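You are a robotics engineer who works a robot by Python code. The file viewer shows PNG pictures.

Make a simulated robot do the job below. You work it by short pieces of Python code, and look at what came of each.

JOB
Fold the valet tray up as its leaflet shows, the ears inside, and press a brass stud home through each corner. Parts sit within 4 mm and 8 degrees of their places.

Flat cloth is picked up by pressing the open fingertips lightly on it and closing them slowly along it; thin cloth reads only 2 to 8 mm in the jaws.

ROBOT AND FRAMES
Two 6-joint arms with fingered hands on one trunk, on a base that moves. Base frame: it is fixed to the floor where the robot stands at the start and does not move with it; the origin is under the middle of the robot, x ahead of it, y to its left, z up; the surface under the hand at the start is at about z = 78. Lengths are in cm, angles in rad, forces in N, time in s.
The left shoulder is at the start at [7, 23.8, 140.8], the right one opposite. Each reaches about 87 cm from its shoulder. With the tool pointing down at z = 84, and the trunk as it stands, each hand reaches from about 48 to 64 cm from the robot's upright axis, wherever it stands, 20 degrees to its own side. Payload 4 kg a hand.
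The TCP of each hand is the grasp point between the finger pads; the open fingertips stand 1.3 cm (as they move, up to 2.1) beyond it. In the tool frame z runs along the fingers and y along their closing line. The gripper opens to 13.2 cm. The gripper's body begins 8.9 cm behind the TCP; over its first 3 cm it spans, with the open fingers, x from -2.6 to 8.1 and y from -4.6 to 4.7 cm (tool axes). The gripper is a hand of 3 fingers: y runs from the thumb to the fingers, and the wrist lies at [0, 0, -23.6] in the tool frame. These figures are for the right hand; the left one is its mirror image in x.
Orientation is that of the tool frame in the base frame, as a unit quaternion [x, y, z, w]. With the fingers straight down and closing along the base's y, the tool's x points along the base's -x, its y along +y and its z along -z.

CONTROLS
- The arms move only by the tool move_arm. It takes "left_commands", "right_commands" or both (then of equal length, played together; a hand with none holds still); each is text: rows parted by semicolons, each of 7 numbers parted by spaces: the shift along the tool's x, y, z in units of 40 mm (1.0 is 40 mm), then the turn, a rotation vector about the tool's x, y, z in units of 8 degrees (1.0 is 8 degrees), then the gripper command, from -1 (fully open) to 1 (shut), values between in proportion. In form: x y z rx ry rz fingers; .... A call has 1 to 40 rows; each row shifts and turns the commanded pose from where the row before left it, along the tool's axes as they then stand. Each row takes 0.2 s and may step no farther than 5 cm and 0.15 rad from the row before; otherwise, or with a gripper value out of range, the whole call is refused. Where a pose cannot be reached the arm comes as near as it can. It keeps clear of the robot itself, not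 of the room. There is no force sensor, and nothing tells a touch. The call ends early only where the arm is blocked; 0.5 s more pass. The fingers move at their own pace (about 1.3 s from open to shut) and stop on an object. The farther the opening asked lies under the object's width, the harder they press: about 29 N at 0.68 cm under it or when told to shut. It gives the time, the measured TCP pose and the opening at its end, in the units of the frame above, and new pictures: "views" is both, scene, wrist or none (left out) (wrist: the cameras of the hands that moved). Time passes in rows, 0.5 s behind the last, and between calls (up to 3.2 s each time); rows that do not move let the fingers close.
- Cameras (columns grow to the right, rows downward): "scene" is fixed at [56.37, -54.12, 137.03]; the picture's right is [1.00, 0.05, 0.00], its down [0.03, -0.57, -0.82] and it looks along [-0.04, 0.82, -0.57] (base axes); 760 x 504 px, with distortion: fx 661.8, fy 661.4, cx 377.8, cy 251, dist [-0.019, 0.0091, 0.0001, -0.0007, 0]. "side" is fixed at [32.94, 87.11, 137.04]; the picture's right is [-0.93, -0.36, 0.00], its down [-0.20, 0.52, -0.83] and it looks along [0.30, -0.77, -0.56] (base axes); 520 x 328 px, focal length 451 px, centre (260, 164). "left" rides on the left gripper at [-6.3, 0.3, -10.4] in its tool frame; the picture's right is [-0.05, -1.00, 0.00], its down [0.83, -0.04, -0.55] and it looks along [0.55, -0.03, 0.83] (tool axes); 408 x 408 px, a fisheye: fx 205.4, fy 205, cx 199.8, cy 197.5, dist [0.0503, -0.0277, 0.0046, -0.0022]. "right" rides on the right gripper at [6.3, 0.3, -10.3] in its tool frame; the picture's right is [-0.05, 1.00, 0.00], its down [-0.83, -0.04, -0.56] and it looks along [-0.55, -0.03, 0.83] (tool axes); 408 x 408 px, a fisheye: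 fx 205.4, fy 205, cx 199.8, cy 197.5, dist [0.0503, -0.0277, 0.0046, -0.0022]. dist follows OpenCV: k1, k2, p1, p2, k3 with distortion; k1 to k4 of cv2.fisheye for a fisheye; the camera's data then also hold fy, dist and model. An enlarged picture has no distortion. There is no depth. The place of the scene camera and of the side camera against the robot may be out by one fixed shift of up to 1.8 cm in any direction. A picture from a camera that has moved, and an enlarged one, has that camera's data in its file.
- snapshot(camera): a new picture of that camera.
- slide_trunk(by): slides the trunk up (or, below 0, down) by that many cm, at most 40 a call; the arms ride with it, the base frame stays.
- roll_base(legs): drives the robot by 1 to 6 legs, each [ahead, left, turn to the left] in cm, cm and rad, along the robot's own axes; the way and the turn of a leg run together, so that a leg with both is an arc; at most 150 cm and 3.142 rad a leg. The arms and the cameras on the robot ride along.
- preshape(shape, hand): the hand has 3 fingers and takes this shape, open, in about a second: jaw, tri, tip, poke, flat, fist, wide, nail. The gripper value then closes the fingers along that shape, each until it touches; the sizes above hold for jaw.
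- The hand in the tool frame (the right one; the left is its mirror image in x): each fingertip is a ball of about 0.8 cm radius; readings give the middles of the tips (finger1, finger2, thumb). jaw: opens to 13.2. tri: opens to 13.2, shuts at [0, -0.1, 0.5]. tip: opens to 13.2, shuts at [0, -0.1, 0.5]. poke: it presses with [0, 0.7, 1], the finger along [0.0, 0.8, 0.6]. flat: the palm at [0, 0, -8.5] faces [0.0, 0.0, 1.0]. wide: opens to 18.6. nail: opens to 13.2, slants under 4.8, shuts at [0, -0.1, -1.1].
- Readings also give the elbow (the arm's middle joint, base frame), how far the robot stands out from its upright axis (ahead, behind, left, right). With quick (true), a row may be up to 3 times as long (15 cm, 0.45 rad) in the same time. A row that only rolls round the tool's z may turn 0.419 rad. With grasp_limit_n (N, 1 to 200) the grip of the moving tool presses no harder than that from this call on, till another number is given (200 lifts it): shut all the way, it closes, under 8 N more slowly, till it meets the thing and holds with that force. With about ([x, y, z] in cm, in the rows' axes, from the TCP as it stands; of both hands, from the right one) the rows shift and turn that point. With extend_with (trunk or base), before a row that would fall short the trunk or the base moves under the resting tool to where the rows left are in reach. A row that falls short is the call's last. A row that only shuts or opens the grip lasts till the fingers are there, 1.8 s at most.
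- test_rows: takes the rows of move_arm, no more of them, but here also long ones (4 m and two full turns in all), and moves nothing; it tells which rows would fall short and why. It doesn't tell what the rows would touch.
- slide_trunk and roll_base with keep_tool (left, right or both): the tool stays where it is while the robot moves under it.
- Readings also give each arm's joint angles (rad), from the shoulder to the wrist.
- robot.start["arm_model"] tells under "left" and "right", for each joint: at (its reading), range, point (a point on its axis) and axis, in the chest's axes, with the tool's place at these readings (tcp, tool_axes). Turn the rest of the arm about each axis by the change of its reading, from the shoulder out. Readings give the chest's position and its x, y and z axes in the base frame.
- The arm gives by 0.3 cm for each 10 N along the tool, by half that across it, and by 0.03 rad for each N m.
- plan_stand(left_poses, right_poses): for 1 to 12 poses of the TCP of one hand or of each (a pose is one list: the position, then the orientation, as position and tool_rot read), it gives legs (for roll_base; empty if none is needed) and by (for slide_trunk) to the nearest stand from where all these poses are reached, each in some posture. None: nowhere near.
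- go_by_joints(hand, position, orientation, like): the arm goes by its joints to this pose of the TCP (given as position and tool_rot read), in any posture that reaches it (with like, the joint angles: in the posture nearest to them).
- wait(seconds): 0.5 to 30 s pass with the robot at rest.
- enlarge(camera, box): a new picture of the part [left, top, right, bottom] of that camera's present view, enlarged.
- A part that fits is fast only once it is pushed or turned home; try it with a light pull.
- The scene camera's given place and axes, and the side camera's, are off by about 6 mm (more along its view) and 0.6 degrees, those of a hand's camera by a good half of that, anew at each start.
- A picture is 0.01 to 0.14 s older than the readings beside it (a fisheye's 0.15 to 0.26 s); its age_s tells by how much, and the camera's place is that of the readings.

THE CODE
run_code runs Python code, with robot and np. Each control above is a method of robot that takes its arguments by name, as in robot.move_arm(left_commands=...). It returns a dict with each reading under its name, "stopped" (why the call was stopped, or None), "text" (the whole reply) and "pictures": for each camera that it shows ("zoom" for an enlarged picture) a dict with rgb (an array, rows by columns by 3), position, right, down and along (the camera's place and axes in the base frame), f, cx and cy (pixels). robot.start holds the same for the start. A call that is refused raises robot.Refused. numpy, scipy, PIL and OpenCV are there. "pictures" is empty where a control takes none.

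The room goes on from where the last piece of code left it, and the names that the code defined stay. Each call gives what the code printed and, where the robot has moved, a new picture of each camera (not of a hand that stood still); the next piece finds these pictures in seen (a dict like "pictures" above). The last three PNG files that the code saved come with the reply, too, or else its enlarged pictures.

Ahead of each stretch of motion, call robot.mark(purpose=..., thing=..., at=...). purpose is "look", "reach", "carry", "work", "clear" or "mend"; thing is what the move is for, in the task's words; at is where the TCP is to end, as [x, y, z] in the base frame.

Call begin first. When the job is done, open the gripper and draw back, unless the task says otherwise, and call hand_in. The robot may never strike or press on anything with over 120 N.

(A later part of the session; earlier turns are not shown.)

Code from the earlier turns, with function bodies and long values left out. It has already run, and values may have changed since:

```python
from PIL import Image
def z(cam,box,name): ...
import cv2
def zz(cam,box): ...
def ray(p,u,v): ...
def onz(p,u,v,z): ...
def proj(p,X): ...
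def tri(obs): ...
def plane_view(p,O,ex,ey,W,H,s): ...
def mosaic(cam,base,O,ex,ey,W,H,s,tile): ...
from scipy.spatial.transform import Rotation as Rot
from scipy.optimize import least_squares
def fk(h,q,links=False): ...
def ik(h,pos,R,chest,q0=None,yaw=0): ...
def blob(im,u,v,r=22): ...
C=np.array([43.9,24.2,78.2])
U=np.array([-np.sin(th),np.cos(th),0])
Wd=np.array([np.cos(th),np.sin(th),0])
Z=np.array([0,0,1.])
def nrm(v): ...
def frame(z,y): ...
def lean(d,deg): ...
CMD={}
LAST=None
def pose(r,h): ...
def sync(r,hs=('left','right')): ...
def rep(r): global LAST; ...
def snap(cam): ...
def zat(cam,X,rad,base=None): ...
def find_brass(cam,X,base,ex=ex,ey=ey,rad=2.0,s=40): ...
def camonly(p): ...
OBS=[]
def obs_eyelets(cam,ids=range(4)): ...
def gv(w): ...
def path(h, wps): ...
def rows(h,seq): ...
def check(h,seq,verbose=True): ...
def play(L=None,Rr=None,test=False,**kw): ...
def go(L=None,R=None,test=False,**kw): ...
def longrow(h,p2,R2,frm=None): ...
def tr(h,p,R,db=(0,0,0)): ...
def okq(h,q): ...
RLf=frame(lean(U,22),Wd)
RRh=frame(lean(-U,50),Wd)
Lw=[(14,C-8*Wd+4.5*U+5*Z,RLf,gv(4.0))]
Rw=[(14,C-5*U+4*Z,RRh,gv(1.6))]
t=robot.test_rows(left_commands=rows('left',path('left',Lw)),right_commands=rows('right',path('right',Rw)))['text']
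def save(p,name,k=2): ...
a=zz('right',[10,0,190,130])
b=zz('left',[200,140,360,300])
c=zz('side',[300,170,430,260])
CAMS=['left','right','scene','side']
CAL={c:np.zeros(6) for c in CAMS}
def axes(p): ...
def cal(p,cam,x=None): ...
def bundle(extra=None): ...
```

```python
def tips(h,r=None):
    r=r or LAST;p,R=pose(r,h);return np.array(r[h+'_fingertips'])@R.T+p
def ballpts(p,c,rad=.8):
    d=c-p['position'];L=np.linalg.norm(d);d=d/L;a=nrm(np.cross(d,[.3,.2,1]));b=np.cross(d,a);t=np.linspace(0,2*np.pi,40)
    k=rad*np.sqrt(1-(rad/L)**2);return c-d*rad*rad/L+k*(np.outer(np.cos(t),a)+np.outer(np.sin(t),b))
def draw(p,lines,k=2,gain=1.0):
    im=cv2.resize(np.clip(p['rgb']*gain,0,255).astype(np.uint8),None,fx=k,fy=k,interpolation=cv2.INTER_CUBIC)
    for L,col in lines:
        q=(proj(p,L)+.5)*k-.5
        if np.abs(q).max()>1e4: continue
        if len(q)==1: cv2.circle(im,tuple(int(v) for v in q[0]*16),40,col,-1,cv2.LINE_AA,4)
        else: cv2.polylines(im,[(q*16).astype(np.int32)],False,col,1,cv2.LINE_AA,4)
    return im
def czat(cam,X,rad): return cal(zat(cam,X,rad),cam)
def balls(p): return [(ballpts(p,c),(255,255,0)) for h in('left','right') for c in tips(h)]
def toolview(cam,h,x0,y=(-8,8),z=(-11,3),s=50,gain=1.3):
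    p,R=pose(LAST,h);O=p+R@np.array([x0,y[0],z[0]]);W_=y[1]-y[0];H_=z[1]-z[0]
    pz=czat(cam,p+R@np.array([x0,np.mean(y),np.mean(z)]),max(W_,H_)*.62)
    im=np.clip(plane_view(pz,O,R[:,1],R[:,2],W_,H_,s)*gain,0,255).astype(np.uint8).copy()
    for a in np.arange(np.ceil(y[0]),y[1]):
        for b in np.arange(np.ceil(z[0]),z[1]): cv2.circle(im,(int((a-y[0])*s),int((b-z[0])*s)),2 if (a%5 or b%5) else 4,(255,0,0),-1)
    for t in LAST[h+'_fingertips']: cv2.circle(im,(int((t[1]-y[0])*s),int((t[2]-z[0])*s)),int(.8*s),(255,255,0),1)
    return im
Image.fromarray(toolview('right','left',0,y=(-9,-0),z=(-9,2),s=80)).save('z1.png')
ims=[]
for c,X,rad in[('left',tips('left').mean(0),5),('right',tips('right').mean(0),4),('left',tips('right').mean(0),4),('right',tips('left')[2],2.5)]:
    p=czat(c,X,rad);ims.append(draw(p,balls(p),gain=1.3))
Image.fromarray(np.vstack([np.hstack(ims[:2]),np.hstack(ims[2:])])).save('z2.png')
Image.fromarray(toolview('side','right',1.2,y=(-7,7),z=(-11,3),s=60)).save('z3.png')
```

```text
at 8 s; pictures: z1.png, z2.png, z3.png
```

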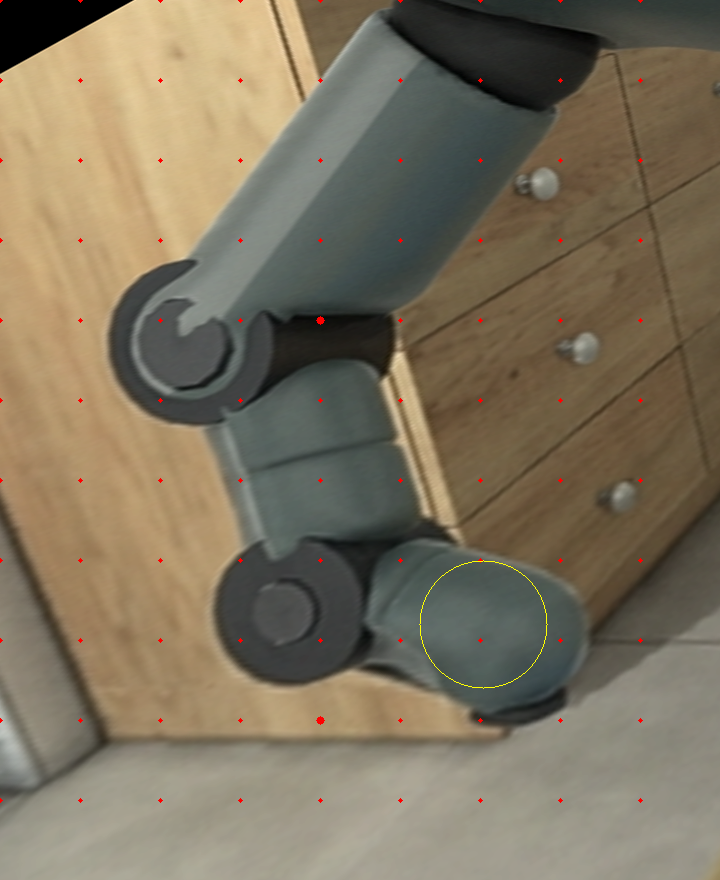

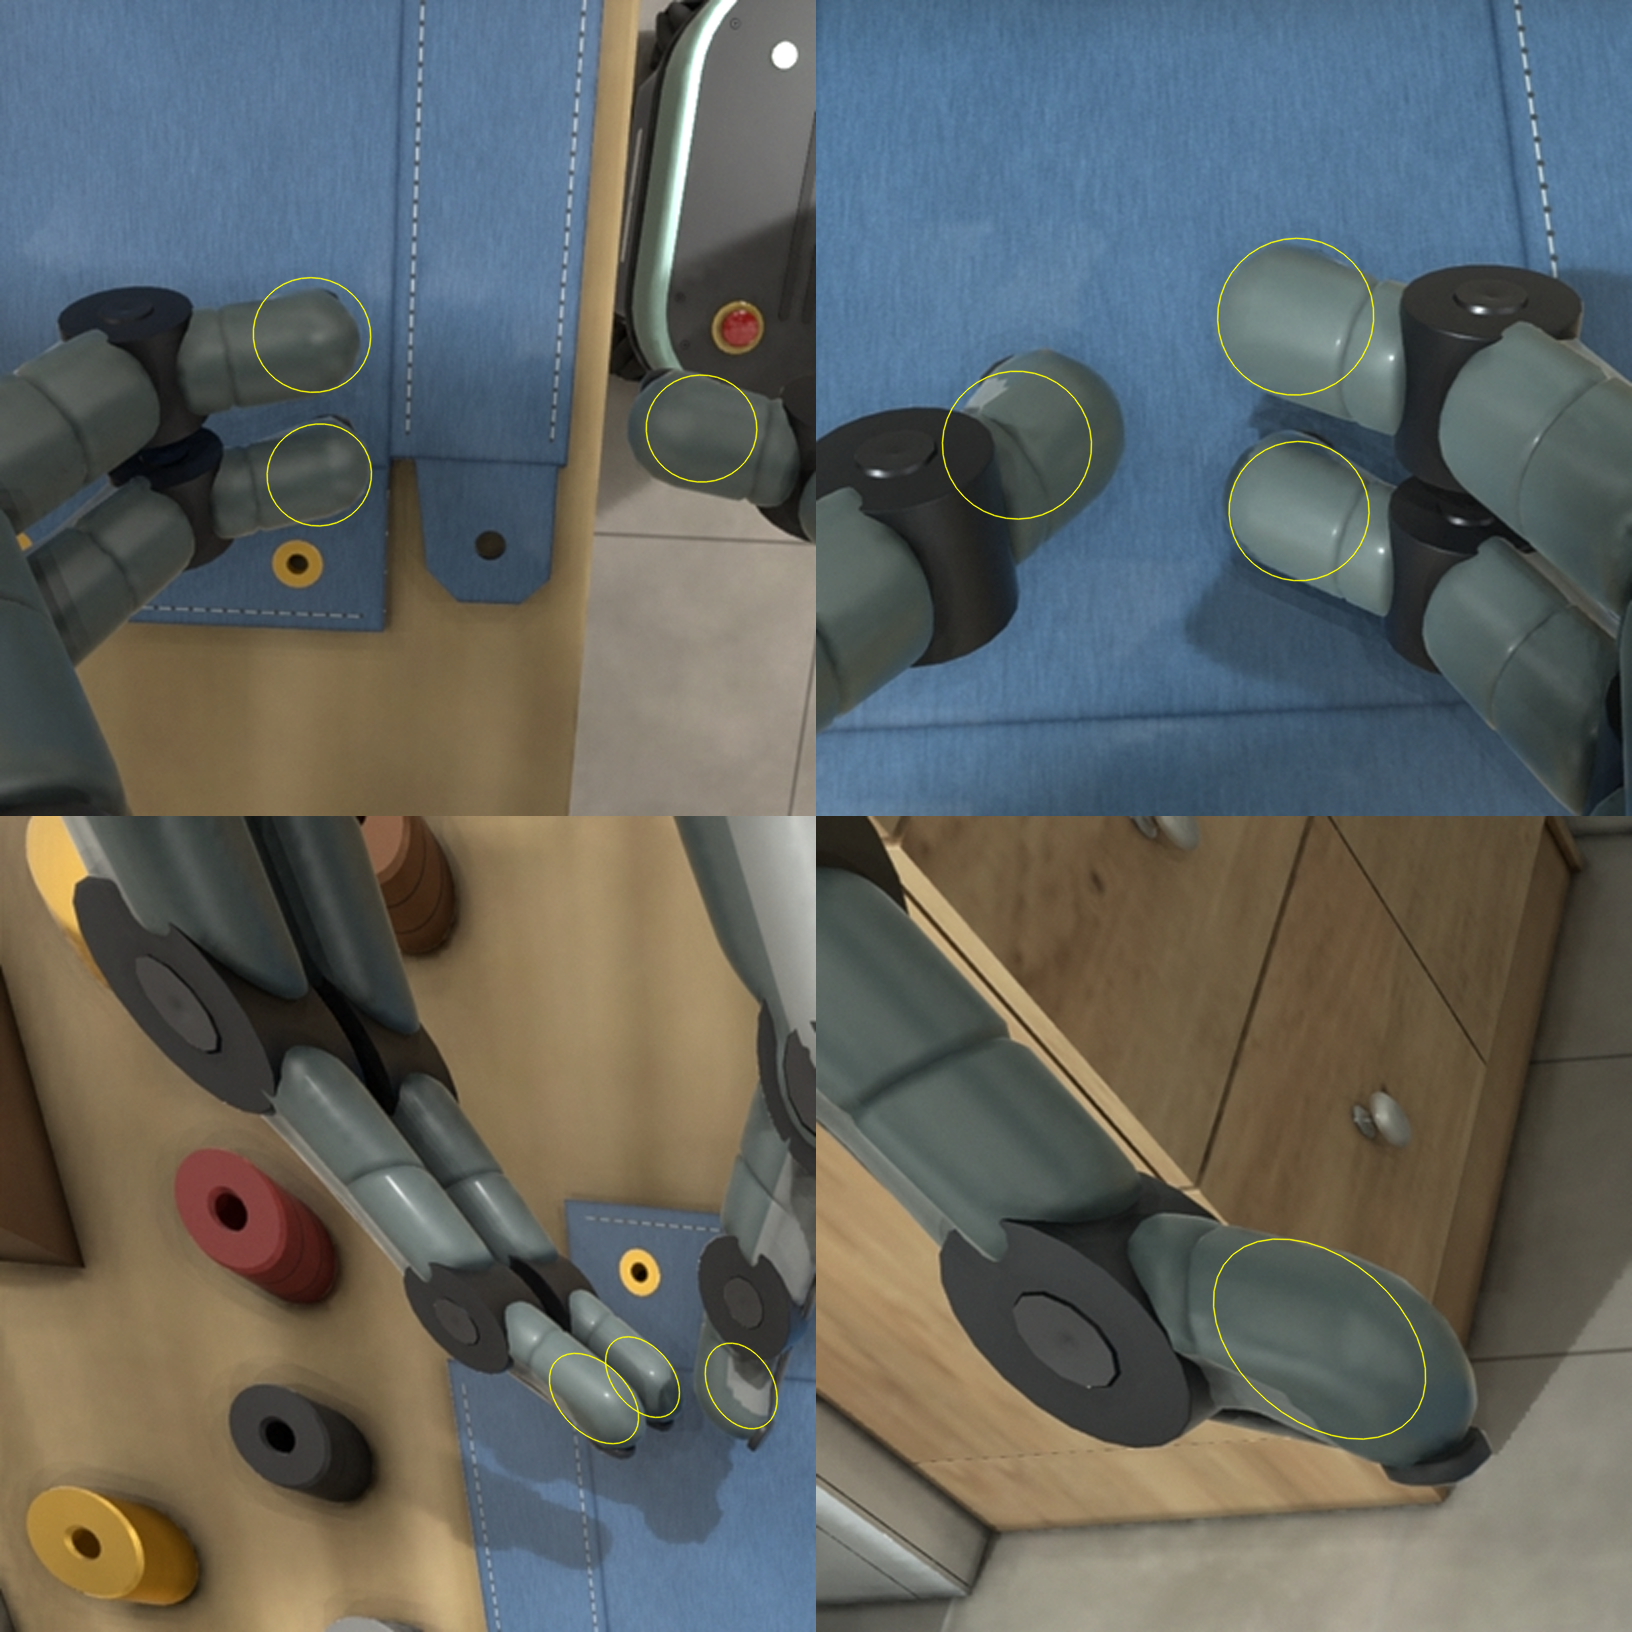

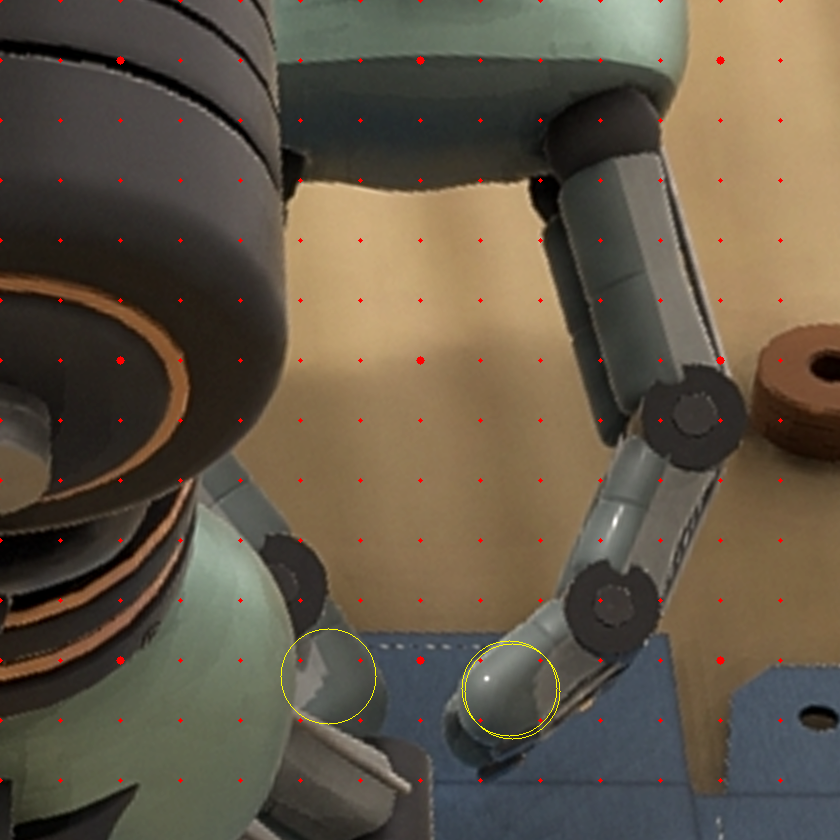

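```python
def settray(c,t):
    global C,U,Wd,TH;C=np.array(c,float);TH=t;U=np.array([-np.sin(t),np.cos(t),0]);Wd=np.array([np.cos(t),np.sin(t),0])
settray([43.66,24.32,78.09],.047)
def T(u,w,z=0): return C+u*U+w*Wd+z*Z
def loc(X): X=np.array(X)-C;return np.stack([X@U,X@Wd,X[...,2]],-1).round(2)
def rot(ax,deg): return Rot.from_rotvec(nrm(ax)*np.radians(deg)).as_matrix()
RRh=frame(lean(-U,50),Wd)
f2=np.array([-1.22,.8,.5])
pR=T(-1.8,0,.8-.25)-RRh@f2
RLn=rot(U,-25)@frame(lean(U,24),Wd);print(RLn.round(2))
thb=np.array([0,-2.68,-1.1])
pL=T(4.5,-13.6,-.8)-RLn@thb
print(loc(pL+np.array(LAST['left_fingertips'])@RLn.T))
Lw=[(4,pL+2.5*Z,RLn,None),(3,pL,None,None)]
Rw=[(4,pR+.8*Z,RRh,.95),(3,pR,None,None)]
def trial(Lw=None,Rw=None):
    a={}
    if Lw: a['left_commands']=rows('left',path('left',Lw))
    if Rw: a['right_commands']=rows('right',path('right',Rw))
    t=robot.test_rows(**a)['text']
    if not t.startswith('every'): print(t[:900])
    return t.startswith('every')
if trial(Lw,Rw):
    robot.mark(purpose='reach',thing='valet tray',at=list(pR))
    r=go(Lw,Rw);print(loc(tips('right')),loc(tips('left')))
```

```text
[[ 0.13  0.91  0.4 ]
 [ 0.92  0.04 -0.39]
 [-0.37  0.42 -0.83]]
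[[  3.39  -8.87   1.9 ]
 [  5.66  -8.4    1.07]
 [  4.53 -13.89  -0.83]]
left hand would fall short: row 1, 2, 3, 4 (row 1: the arm would meet the robot's body; short by 1.3 cm and 0.105 rad; the last pose is in reach with the trunk moved by 5.0 cm; with extend_with the robot looks for a place from which the rows are in reach)
right hand would fall short: row 3, 4 (row 3: the arm would meet the robot's body; short by 0.3 cm and 0.0 rad; no clear posture reaches the last pose from here; it does with the base 7.1 cm ahead and 7.1 to the left; with extend_with the robot looks for a place from which the rows are in reach)
left fingertips at the last pose, as now bent (base frame): [[34.5, 27.2, 80.2], [34.8, 29.5, 79.3], [29.4, 28.1, 77.4]]
right fingertips at the last pose, as now bent (base frame): [[44.2, 24.1, 80.7], [44.3, 22.6, 78.8], [41.3, 23.0, 79.9]]
at 8 s; pictures: scene, side
```

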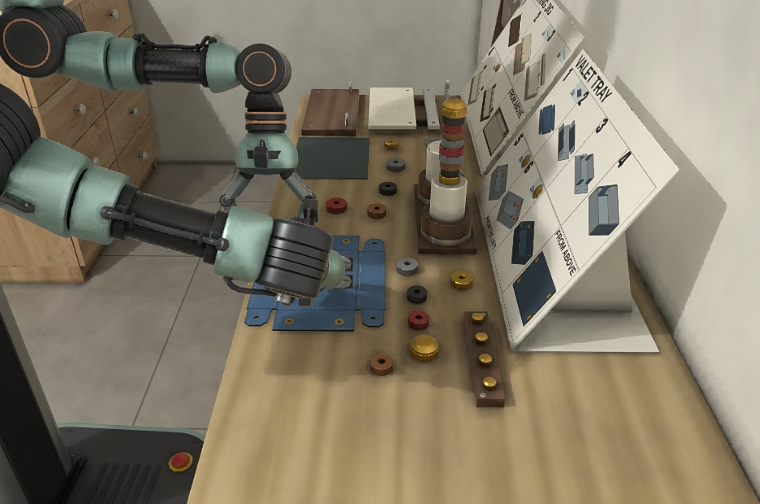

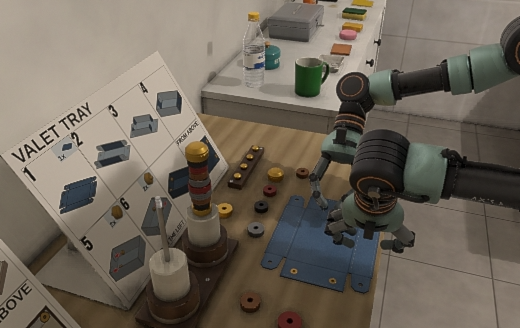

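```python
RRh=frame(lean(-U,56),Wd)
pR=T(-2.2,0,.8-.25)-RRh@f2
RLn=rot(U,-28)@frame(lean(U,31),Wd)
pL=T(4.5,-13.6,-.7)-RLn@thb
print(loc(pL+np.array(LAST['left_fingertips'])@RLn.T))
Lw=[(4,pL+2.5*Z,RLn,None),(3,pL,None,None)]
Rw=[(4,pR+.8*Z,RRh,.95),(3,pR,None,None)]
check('left',path('left',Lw));check('right',path('right',Rw))
if trial(Lw,Rw):
    robot.mark(purpose='reach',thing='valet tray',at=list(pR))
    r=go(Lw,Rw);print(loc(tips('right')),loc(tips('left')))
```

```text
[[  3.45  -9.08   2.36]
 [  5.59  -8.44   1.32]
 [  4.54 -13.89  -0.75]]
left ik err 0.00 margin (np.float64(0.23), 0) jump 0.17 end [-0.4  -0.1   1.59  0.64 -0.83 -0.51]
right ik err 0.00 margin (np.float64(0.27), 2) jump 0.08 end [ 0.4  -0.13  0.6   0.95 -1.21 -0.45]
t 9.9 stopped None base [-3.21, 19.03, 0.003] chest [-2.9, 19.13, 140.73]
left [32.46 27.7  78.04] err [-0.24 -0.04  0.22] rot [0.3 0.2 0.3] w 4.03 [[-1.2, 2.75, -1.06], [1.26, 2.82, -1.11], [-0.01, -2.96, -1.2]] [-0.414, -0.103, 0.0, 1.609, 0.627, -0.827, -0.492]
right [42.78 22.32 80.38] err [-0.17 -0.03  0.45] rot [-0.2  0.  -0. ] w 0.3 [[1.15, 0.92, 0.55], [-1.27, 0.69, 0.27], [-0.01, -0.98, 0.35]] [0.367, -0.131, 0.0, 0.665, 0.929, -1.229, -0.421]
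[[-0.86 -0.05  2.93]
 [-2.45 -0.28  1.09]
 [-1.67 -1.95  2.09]] [[  3.42  -9.31   2.58]
 [  5.56  -8.69   1.54]
 [  4.5  -14.13  -0.52]]
at 10 s; pictures: scene, right, left, side
```

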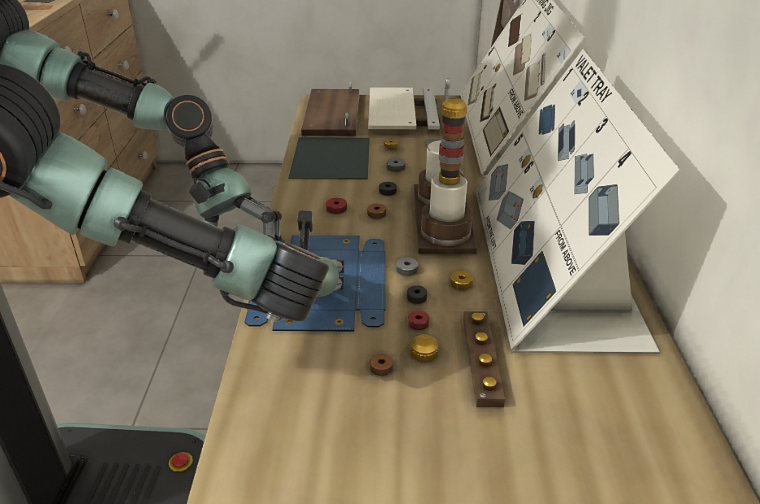

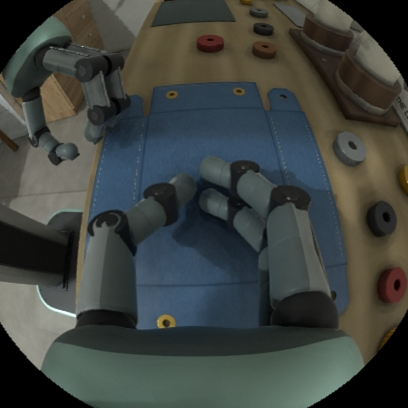

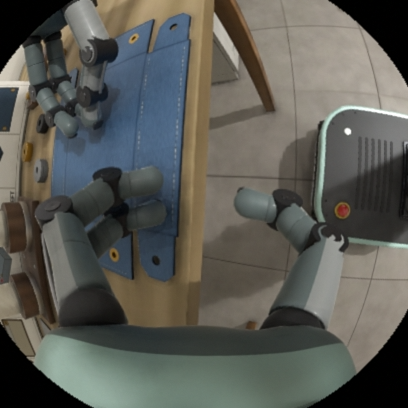

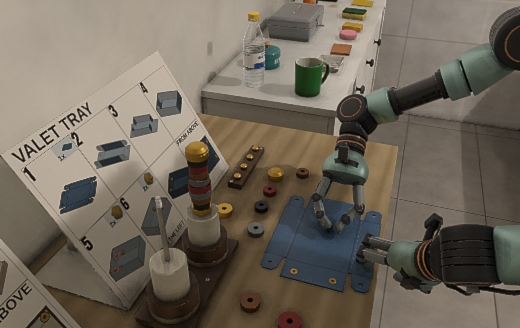

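```python
obs_eyelets('left',[2,3]);obs_eyelets('right',[0,2,3])
print(LAST['chest axes'])
p=czat('side',tips('right')[1],4);a=draw(p,balls(p),gain=1.3)
p=czat('left',tips('right')[1],4);b=draw(p,balls(p),gain=1.3)
Image.fromarray(a).save('z1.png');Image.fromarray(b).save('z2.png')
s,PT=bundle()
```

```text
left 2 [39.48 33.83 78.2 ]
left 3 [40.29 14.84 78.2 ]
right 0 [46.29 33.8  78.2 ]
right 2 [39.78 33.46 78.2 ]
right 3 None
[[1.0, -0.0016, -0.001], [0.0016, 1.0, 0.0], [0.001, 0.0, 1.0]]
left [-0.11 -0.02 -0.59] [ 0.1   0.15 -0.04] [0.06 0.1  0.1 ]
right [ 0.16 -0.07 -0.51] [ 0.14 -0.06  0.22] [0.07 0.08 0.1 ]
scene [-0.03  0.25 -0.04] [ 0.3  -0.28 -0.33] [0.36 0.33 0.38]
side [ 0.49 -0.27 -0.46] [-0.01 -0.08 -0.18] [0.31 0.35 0.28]
tray [4.3659e+01 2.4282e+01 7.8253e+01 4.6000e-02 9.9990e+00 3.3990e+00] [0.048 0.049 0.099 0.002 0.016 0.007] rms 0.38
at 10 s; pictures: z1.png, z2.png
```

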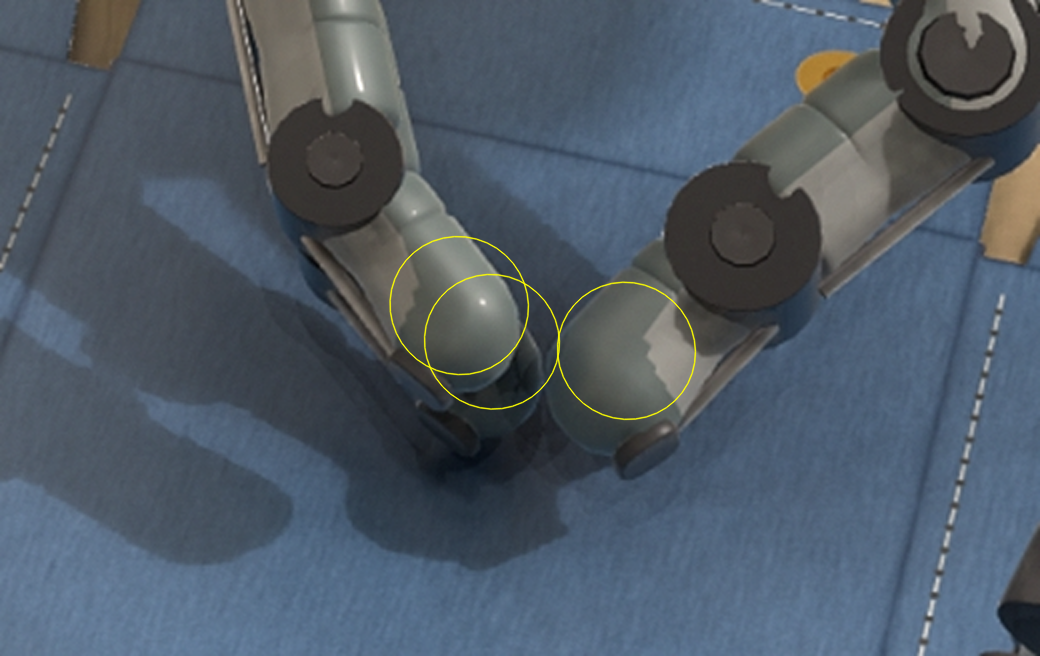

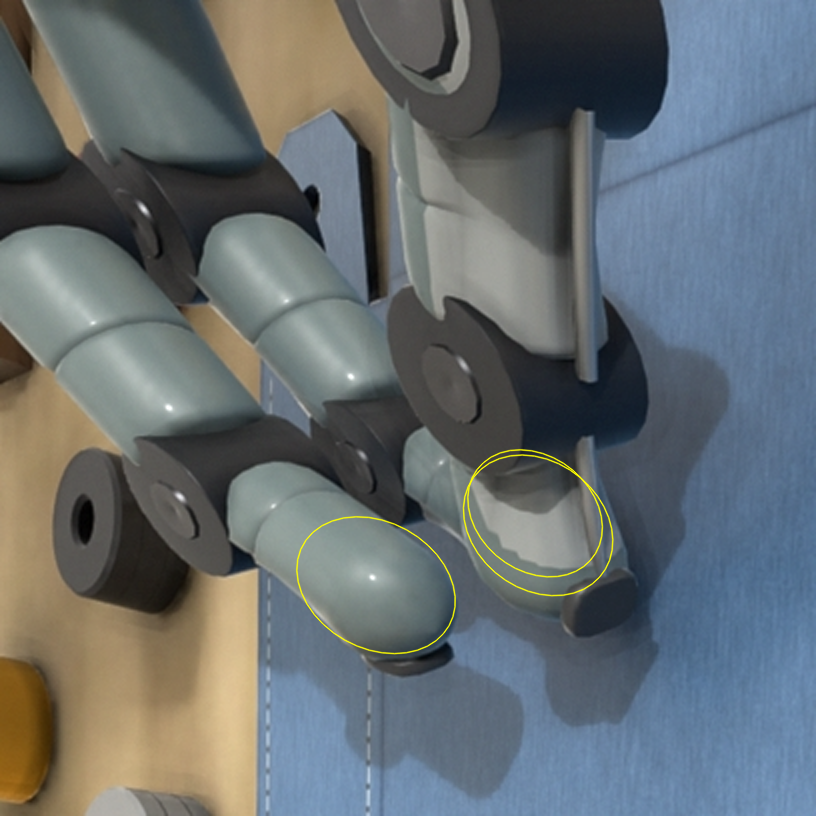

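```python
settray([43.66,24.28,78.25],.046)
pR2=CMD['right'][0]-2.4*Wd
robot.mark(purpose='work',thing='valet tray',at=list(pR2))
r=go(None,[(5,pR2,None,None)])
def topview(cam,z=None,u=(-14,14),w=(-14,12),s=30,tile=30):
    b=cal(snap(cam),cam);O=T(u[1],w[1],z or 0);W_=u[1]-u[0];H_=w[1]-w[0]
    try: p=czat(cam,T(np.mean(u),np.mean(w),z or 0),max(W_,H_)*.55) if cam in('scene','side') else b
    except Exception: p=b
    im=plane_view(p,O,-U,-Wd,W_,H_,s).copy()
    def px(a,b): return (int((u[1]-a)*s),int((w[1]-b)*s))
    for a,b in[(7.5,5.5),(11.7,5.5),(7.3,9.7)]: cv2.rectangle(im,px(a,b),px(-a,-b),(255,255,0),1)
    return im
Image.fromarray(np.hstack([topview('side'),topview('right')])).save('z1.png')
```

```text
t 11.4 stopped None base [-3.2, 19.04, 0.003] chest [-2.91, 19.14, 140.72]
left [32.49 27.68 78.05] err [-0.21 -0.06  0.23] rot [0.3 0.2 0.3] w 4.03 [[-1.2, 2.75, -1.06], [1.26, 2.82, -1.11], [-0.01, -2.96, -1.2]] [-0.412, -0.103, 0.0, 1.609, 0.627, -0.829, -0.492]
right [40.69 22.22 80.37] err [ 0.14 -0.02  0.44] rot [ 0.2 -0.6  0.1] w 0.3 [[1.15, 0.92, 0.55], [-1.23, 1.24, 0.61], [-0.01, -0.98, 0.35]] [0.26, -0.134, 0.0, 0.826, 0.909, -1.265, -0.393]
at 11 s; pictures: scene, right, side, z1.png
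```

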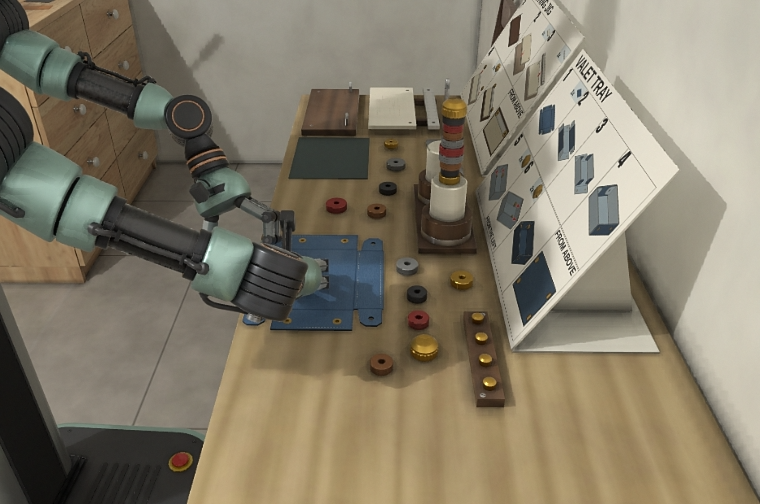

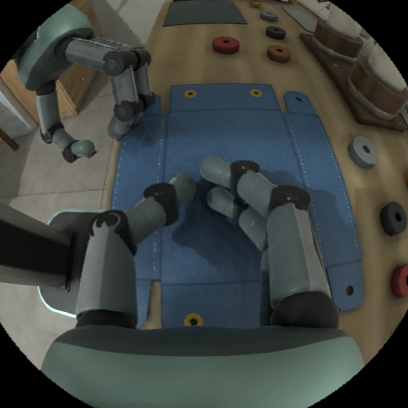

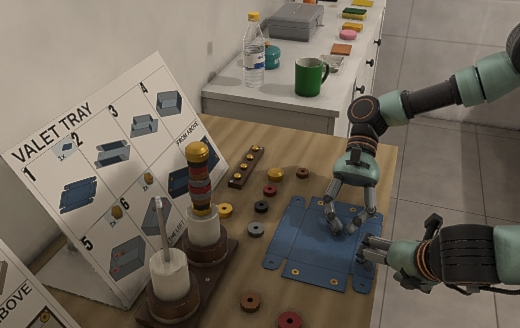

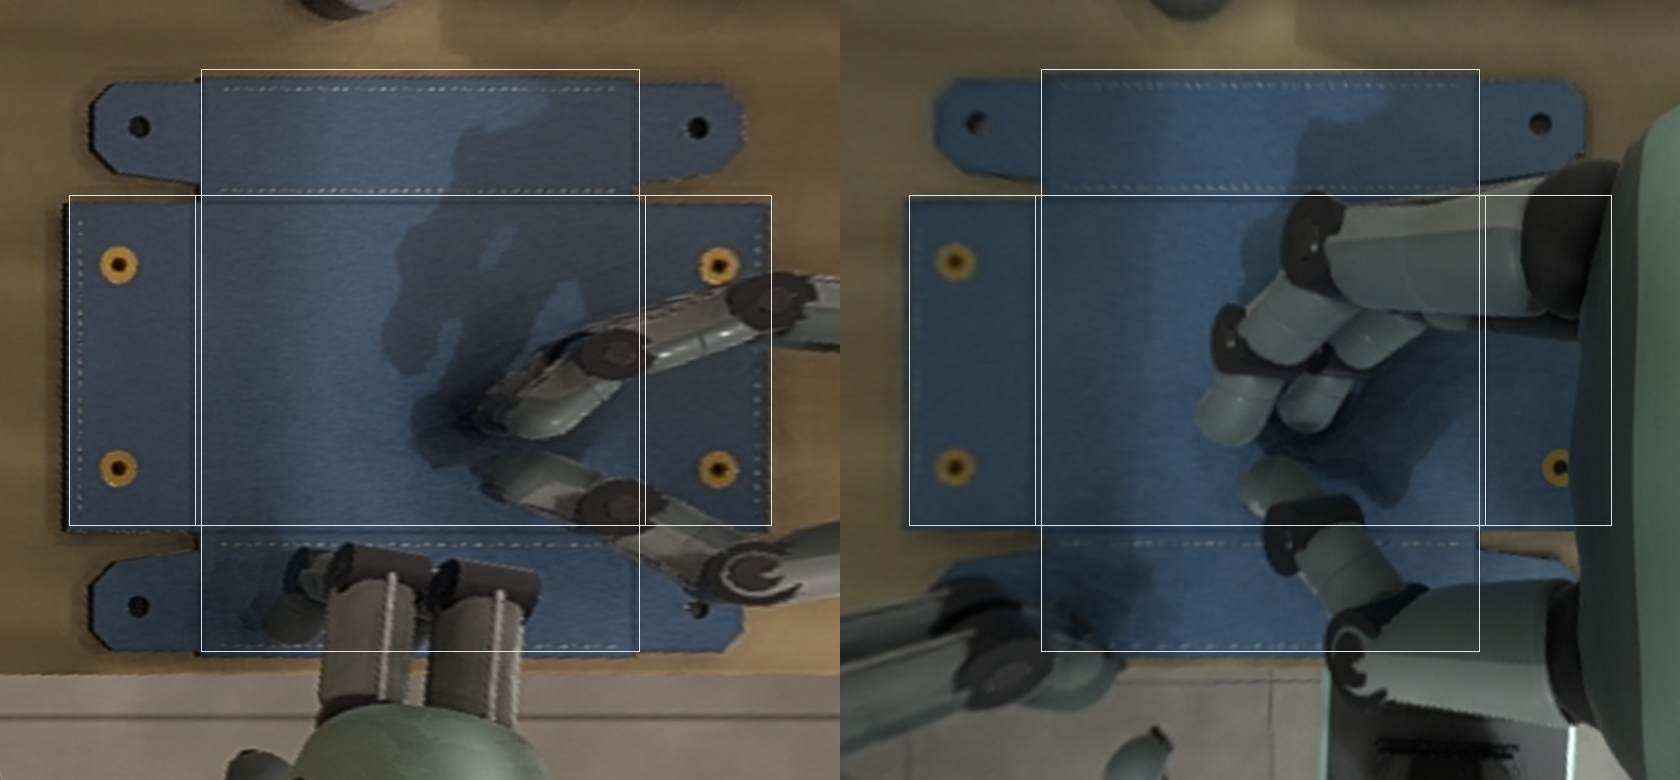

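```python
settray(T(0,-.2),TH)
Image.fromarray(toolview('right','left',0,y=(-6.5,-0.5),z=(-3.5,1.5),s=130,gain=1.5)).save('z1.png')
Image.fromarray(toolview('left','right',1.15,y=(-3,4),z=(-2.5,2.5),s=130,gain=1.2)).save('z2.png')
Image.fromarray(toolview('side','right',0,y=(-4,4),z=(-2.5,2.5),s=130,gain=1.5)).save('z3.png')
for cam,h in[('right','left'),('left','right'),('side','right')]:
    p,R=pose(LAST,h);print(cam,h,(R.T@(cal(snap(cam),cam)['position']-p)).round(1))
```

```text
right left [-13.9  13.9  -1.6]
left right [ 10.8 -13.4  -0.3]
side right [83.9 -4.5 22.3]
at 11 s; pictures: z1.png, z2.png, z3.png
```

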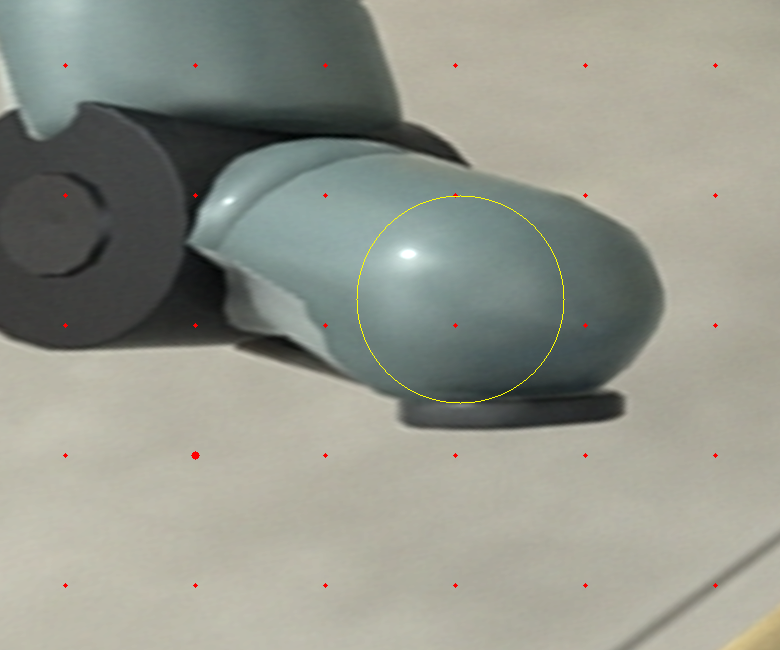

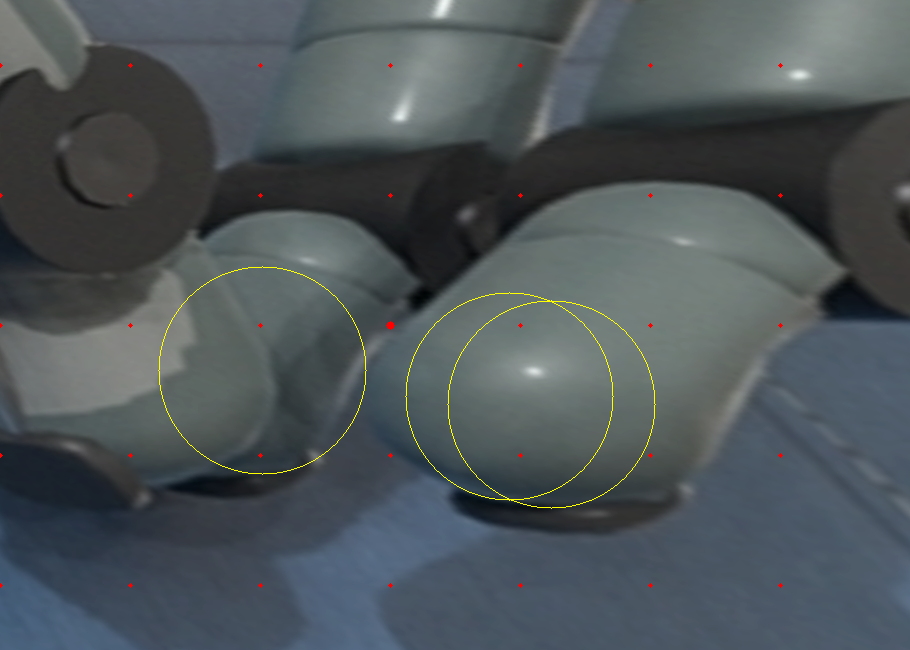

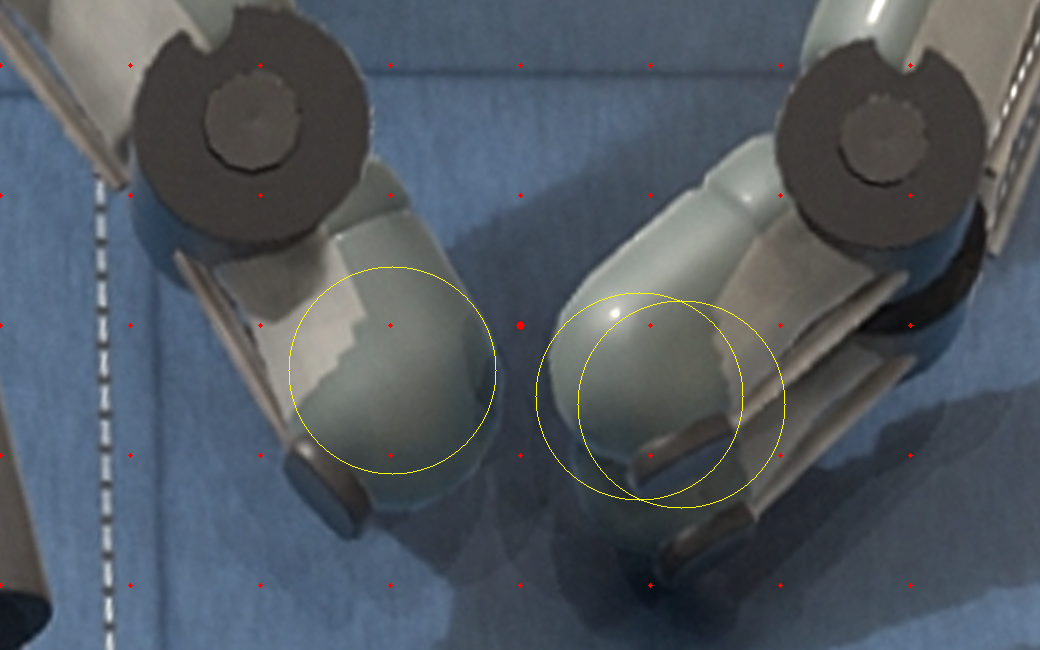

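```python
def q2lim(q1): return np.interp(q1,[.3,.4,.5,.6,.7,1.2],[-.161,-.178,-.213,-.241,-.25,-.25])
def marg(h,p,R,ch,q0=None,yaw=0):
    q,e,mg=ik(h,p,R,np.array(ch,float),q0 if q0 is not None else LAST[h+'_joint angles'],yaw)
    if e>.05: return -e/10,q
    return min(mg-.03,q[1]-q2lim(q[0]),q[3]-.3),q
RV=frame(-Z,Wd)
def poses(L):
    Rh=frame(lean(-U,L),Wd)
    return [('left',T(6,-8.5,0),RV),('left',T(6,-3.5,4),frame(lean(U,5),Wd)),('left',T(6.8,8.3,0),RV),('left',T(5.5,3.5,4),RV),('right',T(-4.5,.6,.9)-Rh@f2,Rh)]
res=[]
for bx in(-3,-6,-9):
  for by in(11,12,13):
    for dz in(0,-4,-8,-12):
      for L in(52,58):
        m=[marg(h,p,R,[bx+.3,by,140.7+dz])[0] for h,p,R in poses(L)];res.append((round(min(m),3),bx,by,dz,L,np.round(m,2).tolist()))
for x in sorted(res,reverse=True)[:14]: print(x)
```

```text
(np.float64(0.011), -9, 11, -8, 58, [0.02, 0.09, 0.19, 0.1, 0.01])
(np.float64(0.006), -6, 11, -4, 58, [0.02, 0.09, 0.18, 0.07, 0.01])
(np.float64(0.0), -3, 12, 0, 58, [0.0, 0.06, 0.15, 0.04, 0.03])
(np.float64(-0.007), -6, 12, -4, 58, [-0.01, 0.06, 0.17, 0.05, 0.02])
(np.float64(-0.011), -9, 12, -8, 58, [-0.01, 0.06, 0.18, 0.08, 0.02])
(np.float64(-0.014), -9, 11, -4, 52, [0.03, 0.1, -0.01, 0.11, -0.01])
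(np.float64(-0.018), -9, 13, -4, 52, [-0.02, 0.05, -0.01, 0.07, 0.05])
(np.float64(-0.024), -9, 12, -8, 52, [-0.01, 0.06, 0.18, 0.08, -0.02])
(np.float64(-0.027), -3, 13, 0, 58, [-0.03, 0.04, 0.13, 0.01, 0.04])
(np.float64(-0.029), -6, 13, 0, 52, [-0.01, 0.05, -0.01, 0.04, -0.03])
(np.float64(-0.032), -9, 12, -12, 58, [-0.03, 0.05, 0.17, 0.07, -0.02])
(np.float64(-0.033), -3, 13, 0, 52, [-0.03, 0.04, 0.13, 0.01, -0.03])
(np.float64(-0.035), -6, 13, -4, 58, [-0.04, 0.04, 0.15, 0.03, 0.03])
(np.float64(-0.035), -6, 13, -4, 52, [-0.04, 0.04, 0.15, 0.03, -0.03])
at 11 s; pictures: none, as the robot has not moved
```

```python
RRh=frame(lean(-U,61),Wd)
pR=T(-4.6,1.3,.93-.25)-RRh@f2
nailT=np.array([0,-2.05,-.2])
RL1=frame(lean(U,20),Wd)
pL=T(6.2,-10.4,2.0)-RL1@nailT
Lw=[(3,CMD['left'][0]+3*Z+.5*U,rot(U,-14)@frame(lean(U,27),Wd),None),(3,pL,RL1,None)]
Rw=[(2,CMD['right'][0]+1.0*Z,None,None),(4,pR+1.2*Z,RRh,None)]
print(marg('right',pR,RRh,[-2.9,11.6,140.7]),marg('left',T(6.2,-8.4,0),RV,[-2.9,11.6,140.7]))
if trial(Lw,Rw):
    robot.mark(purpose='reach',thing='near long side of the tray',at=list(pL))
    r=go(Lw,Rw)
    r=robot.roll_base(legs=[[0,-7.5,0]],keep_tool='both');rep(r)
```

```text
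(np.float64(-0.09318907715342381), array([ 0.60099775, -0.18309073,  0.        ,  0.18753322,  1.09623109,
       -1.05688762, -0.64123209])) (np.float64(0.018002677721982913), array([-0.09136638, -0.14299732,  0.        ,  1.52912199, -0.14266604,
       -1.44093639,  0.05189437]))
t 13.2 stopped None base [-3.2, 19.04, 0.003] chest [-2.84, 19.0, 140.78]
left [34.58 29.96 80.21] err [-0.26 -0.05  0.15] rot [0.1 0.2 0.5] w 4.03 [[-1.2, 2.75, -1.06], [1.26, 2.82, -1.11], [-0.01, -2.96, -1.2]] [-0.129, -0.14, 0.0, 1.595, 0.209, -1.454, 0.014]
right [43.89 20.01 81.57] err [-0.27  0.16  0.13] rot [0.  0.1 0.4] w 0.26 [[1.15, 0.92, 0.55], [-1.25, 0.85, 0.56], [-0.01, -0.98, 0.35]] [0.438, -0.066, 0.0, 0.548, 1.072, -1.288, -0.517]
t 15.6 stopped None base [-3.02, 11.59, -0.002] chest [-2.71, 11.81, 140.76]
left [34.46 30.06 80.25] err [-0.38  0.05  0.19] rot [0.  0.1 0.5] w 4.03 [[-1.2, 2.75, -1.06], [1.26, 2.82, -1.11], [-0.01, -2.96, -1.2]] [-0.129, 0.08, 0.0, 1.6, 0.429, -1.457, 0.021]
right [44.   19.98 81.58] err [-0.16  0.13  0.14] rot [-0.   0.2  0.3] w 0.26 [[1.15, 0.92, 0.55], [-1.25, 0.85, 0.56], [-0.01, -0.98, 0.35]] [0.567, -0.185, 0.0, 0.284, 1.065, -1.124, -0.585]
at 16 s; pictures: scene, right, left, side
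```

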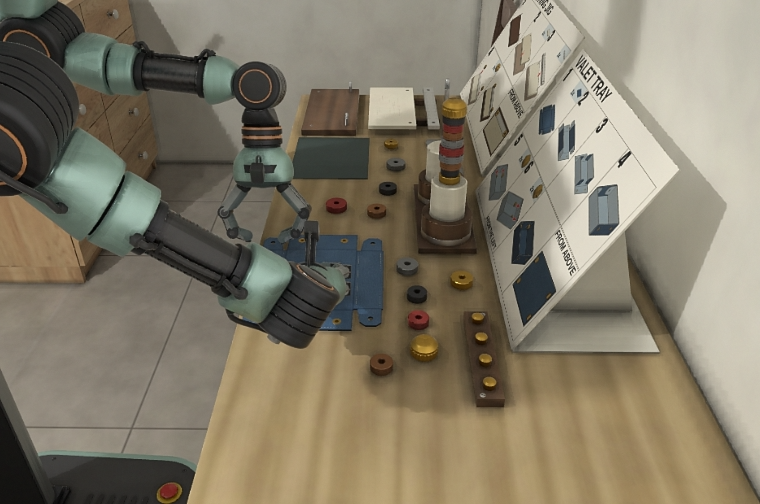

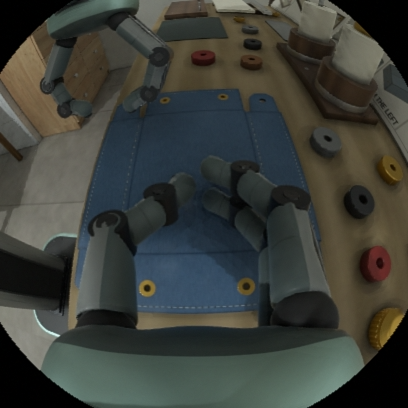

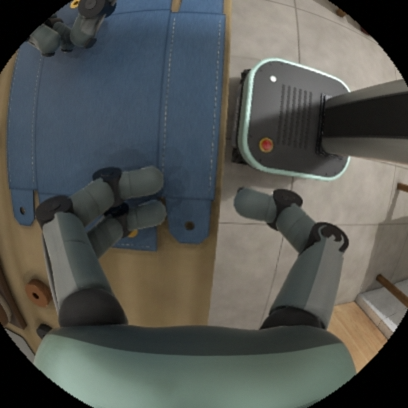

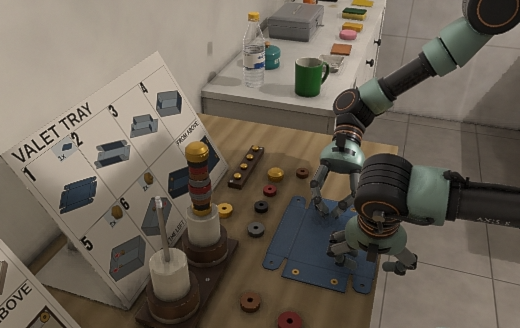

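```python
OFF={h:pose(LAST,h)[0]-CMD[h][0] for h in CMD}
ROFF={h:pose(LAST,h)[1]@CMD[h][1].T for h in CMD}
RRh=frame(lean(-U,58),Wd)
f2=np.array([-1.25,.85,.56])
pR=T(-4.7,1.3,.93-.25)-RRh@f2-OFF['right']
RLn=rot(U,-1.5)@RV
nailT=np.array([0,-2.35,-.2])
pL=T(6.2,-10.0,-.25+.35)-RLn@nailT-OFF['left']
Lw=[(4,pL+.4*Z,ROFF['left'].T@RLn,gv(4.6)),(2,pL,None,None)]
Rw=[(3,pR+.4*Z,RRh,None),(3,pR,None,None)]
if trial(Lw,Rw):
    robot.mark(purpose='reach',thing='near long side of the tray',at=list(pL))
    r=go(Lw,Rw);print(loc(tips('right')),loc(tips('left')))
    def outline(z=0): 
        return [(np.array([T(a,b,z),T(-a,b,z),T(-a,-b,z),T(a,-b,z),T(a,b,z)]),(255,0,0)) for a,b in[(7.5,5.5),(11.7,5.5),(7.3,9.7)]]
    ims=[]
    for c in('left','right'):
        p=czat(c,tips('left')[2]+Wd,3.5);ims.append(draw(p,balls(p)+outline(),gain=1.3))
    Image.fromarray(np.hstack(ims)).save('z1.png')
```

```text
t 17.3 stopped None base [-3.02, 11.59, -0.002] chest [-2.73, 11.61, 140.65]
left [35.68 30.22 77.96] err [-0.23  0.16 -0.06] rot [0.3 0.3 0.6] w 4.36 [[-1.21, 3.16, -1.07], [1.18, 3.03, -1.11], [-0.03, -3.18, -1.2]] [-0.093, -0.147, 0.0, 1.532, -0.154, -1.415, 0.058]
right [44.06 19.74 80.56] err [-0.22  0.08  0.41] rot [-0.2  0.3  0.2] w 0.27 [[1.15, 0.92, 0.55], [-1.25, 0.85, 0.56], [-0.01, -0.98, 0.35]] [0.6, -0.19, 0.0, 0.215, 1.031, -1.068, -0.59]
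[[-3.47  1.31  2.98]
 [-4.74  1.23  0.95]
 [-4.27 -0.59  2.12]] [[  5.09  -4.36   0.85]
 [  7.48  -4.5    0.89]
 [  6.26 -10.7    0.84]]
at 17 s; pictures: scene, right, left, side, z1.png
```

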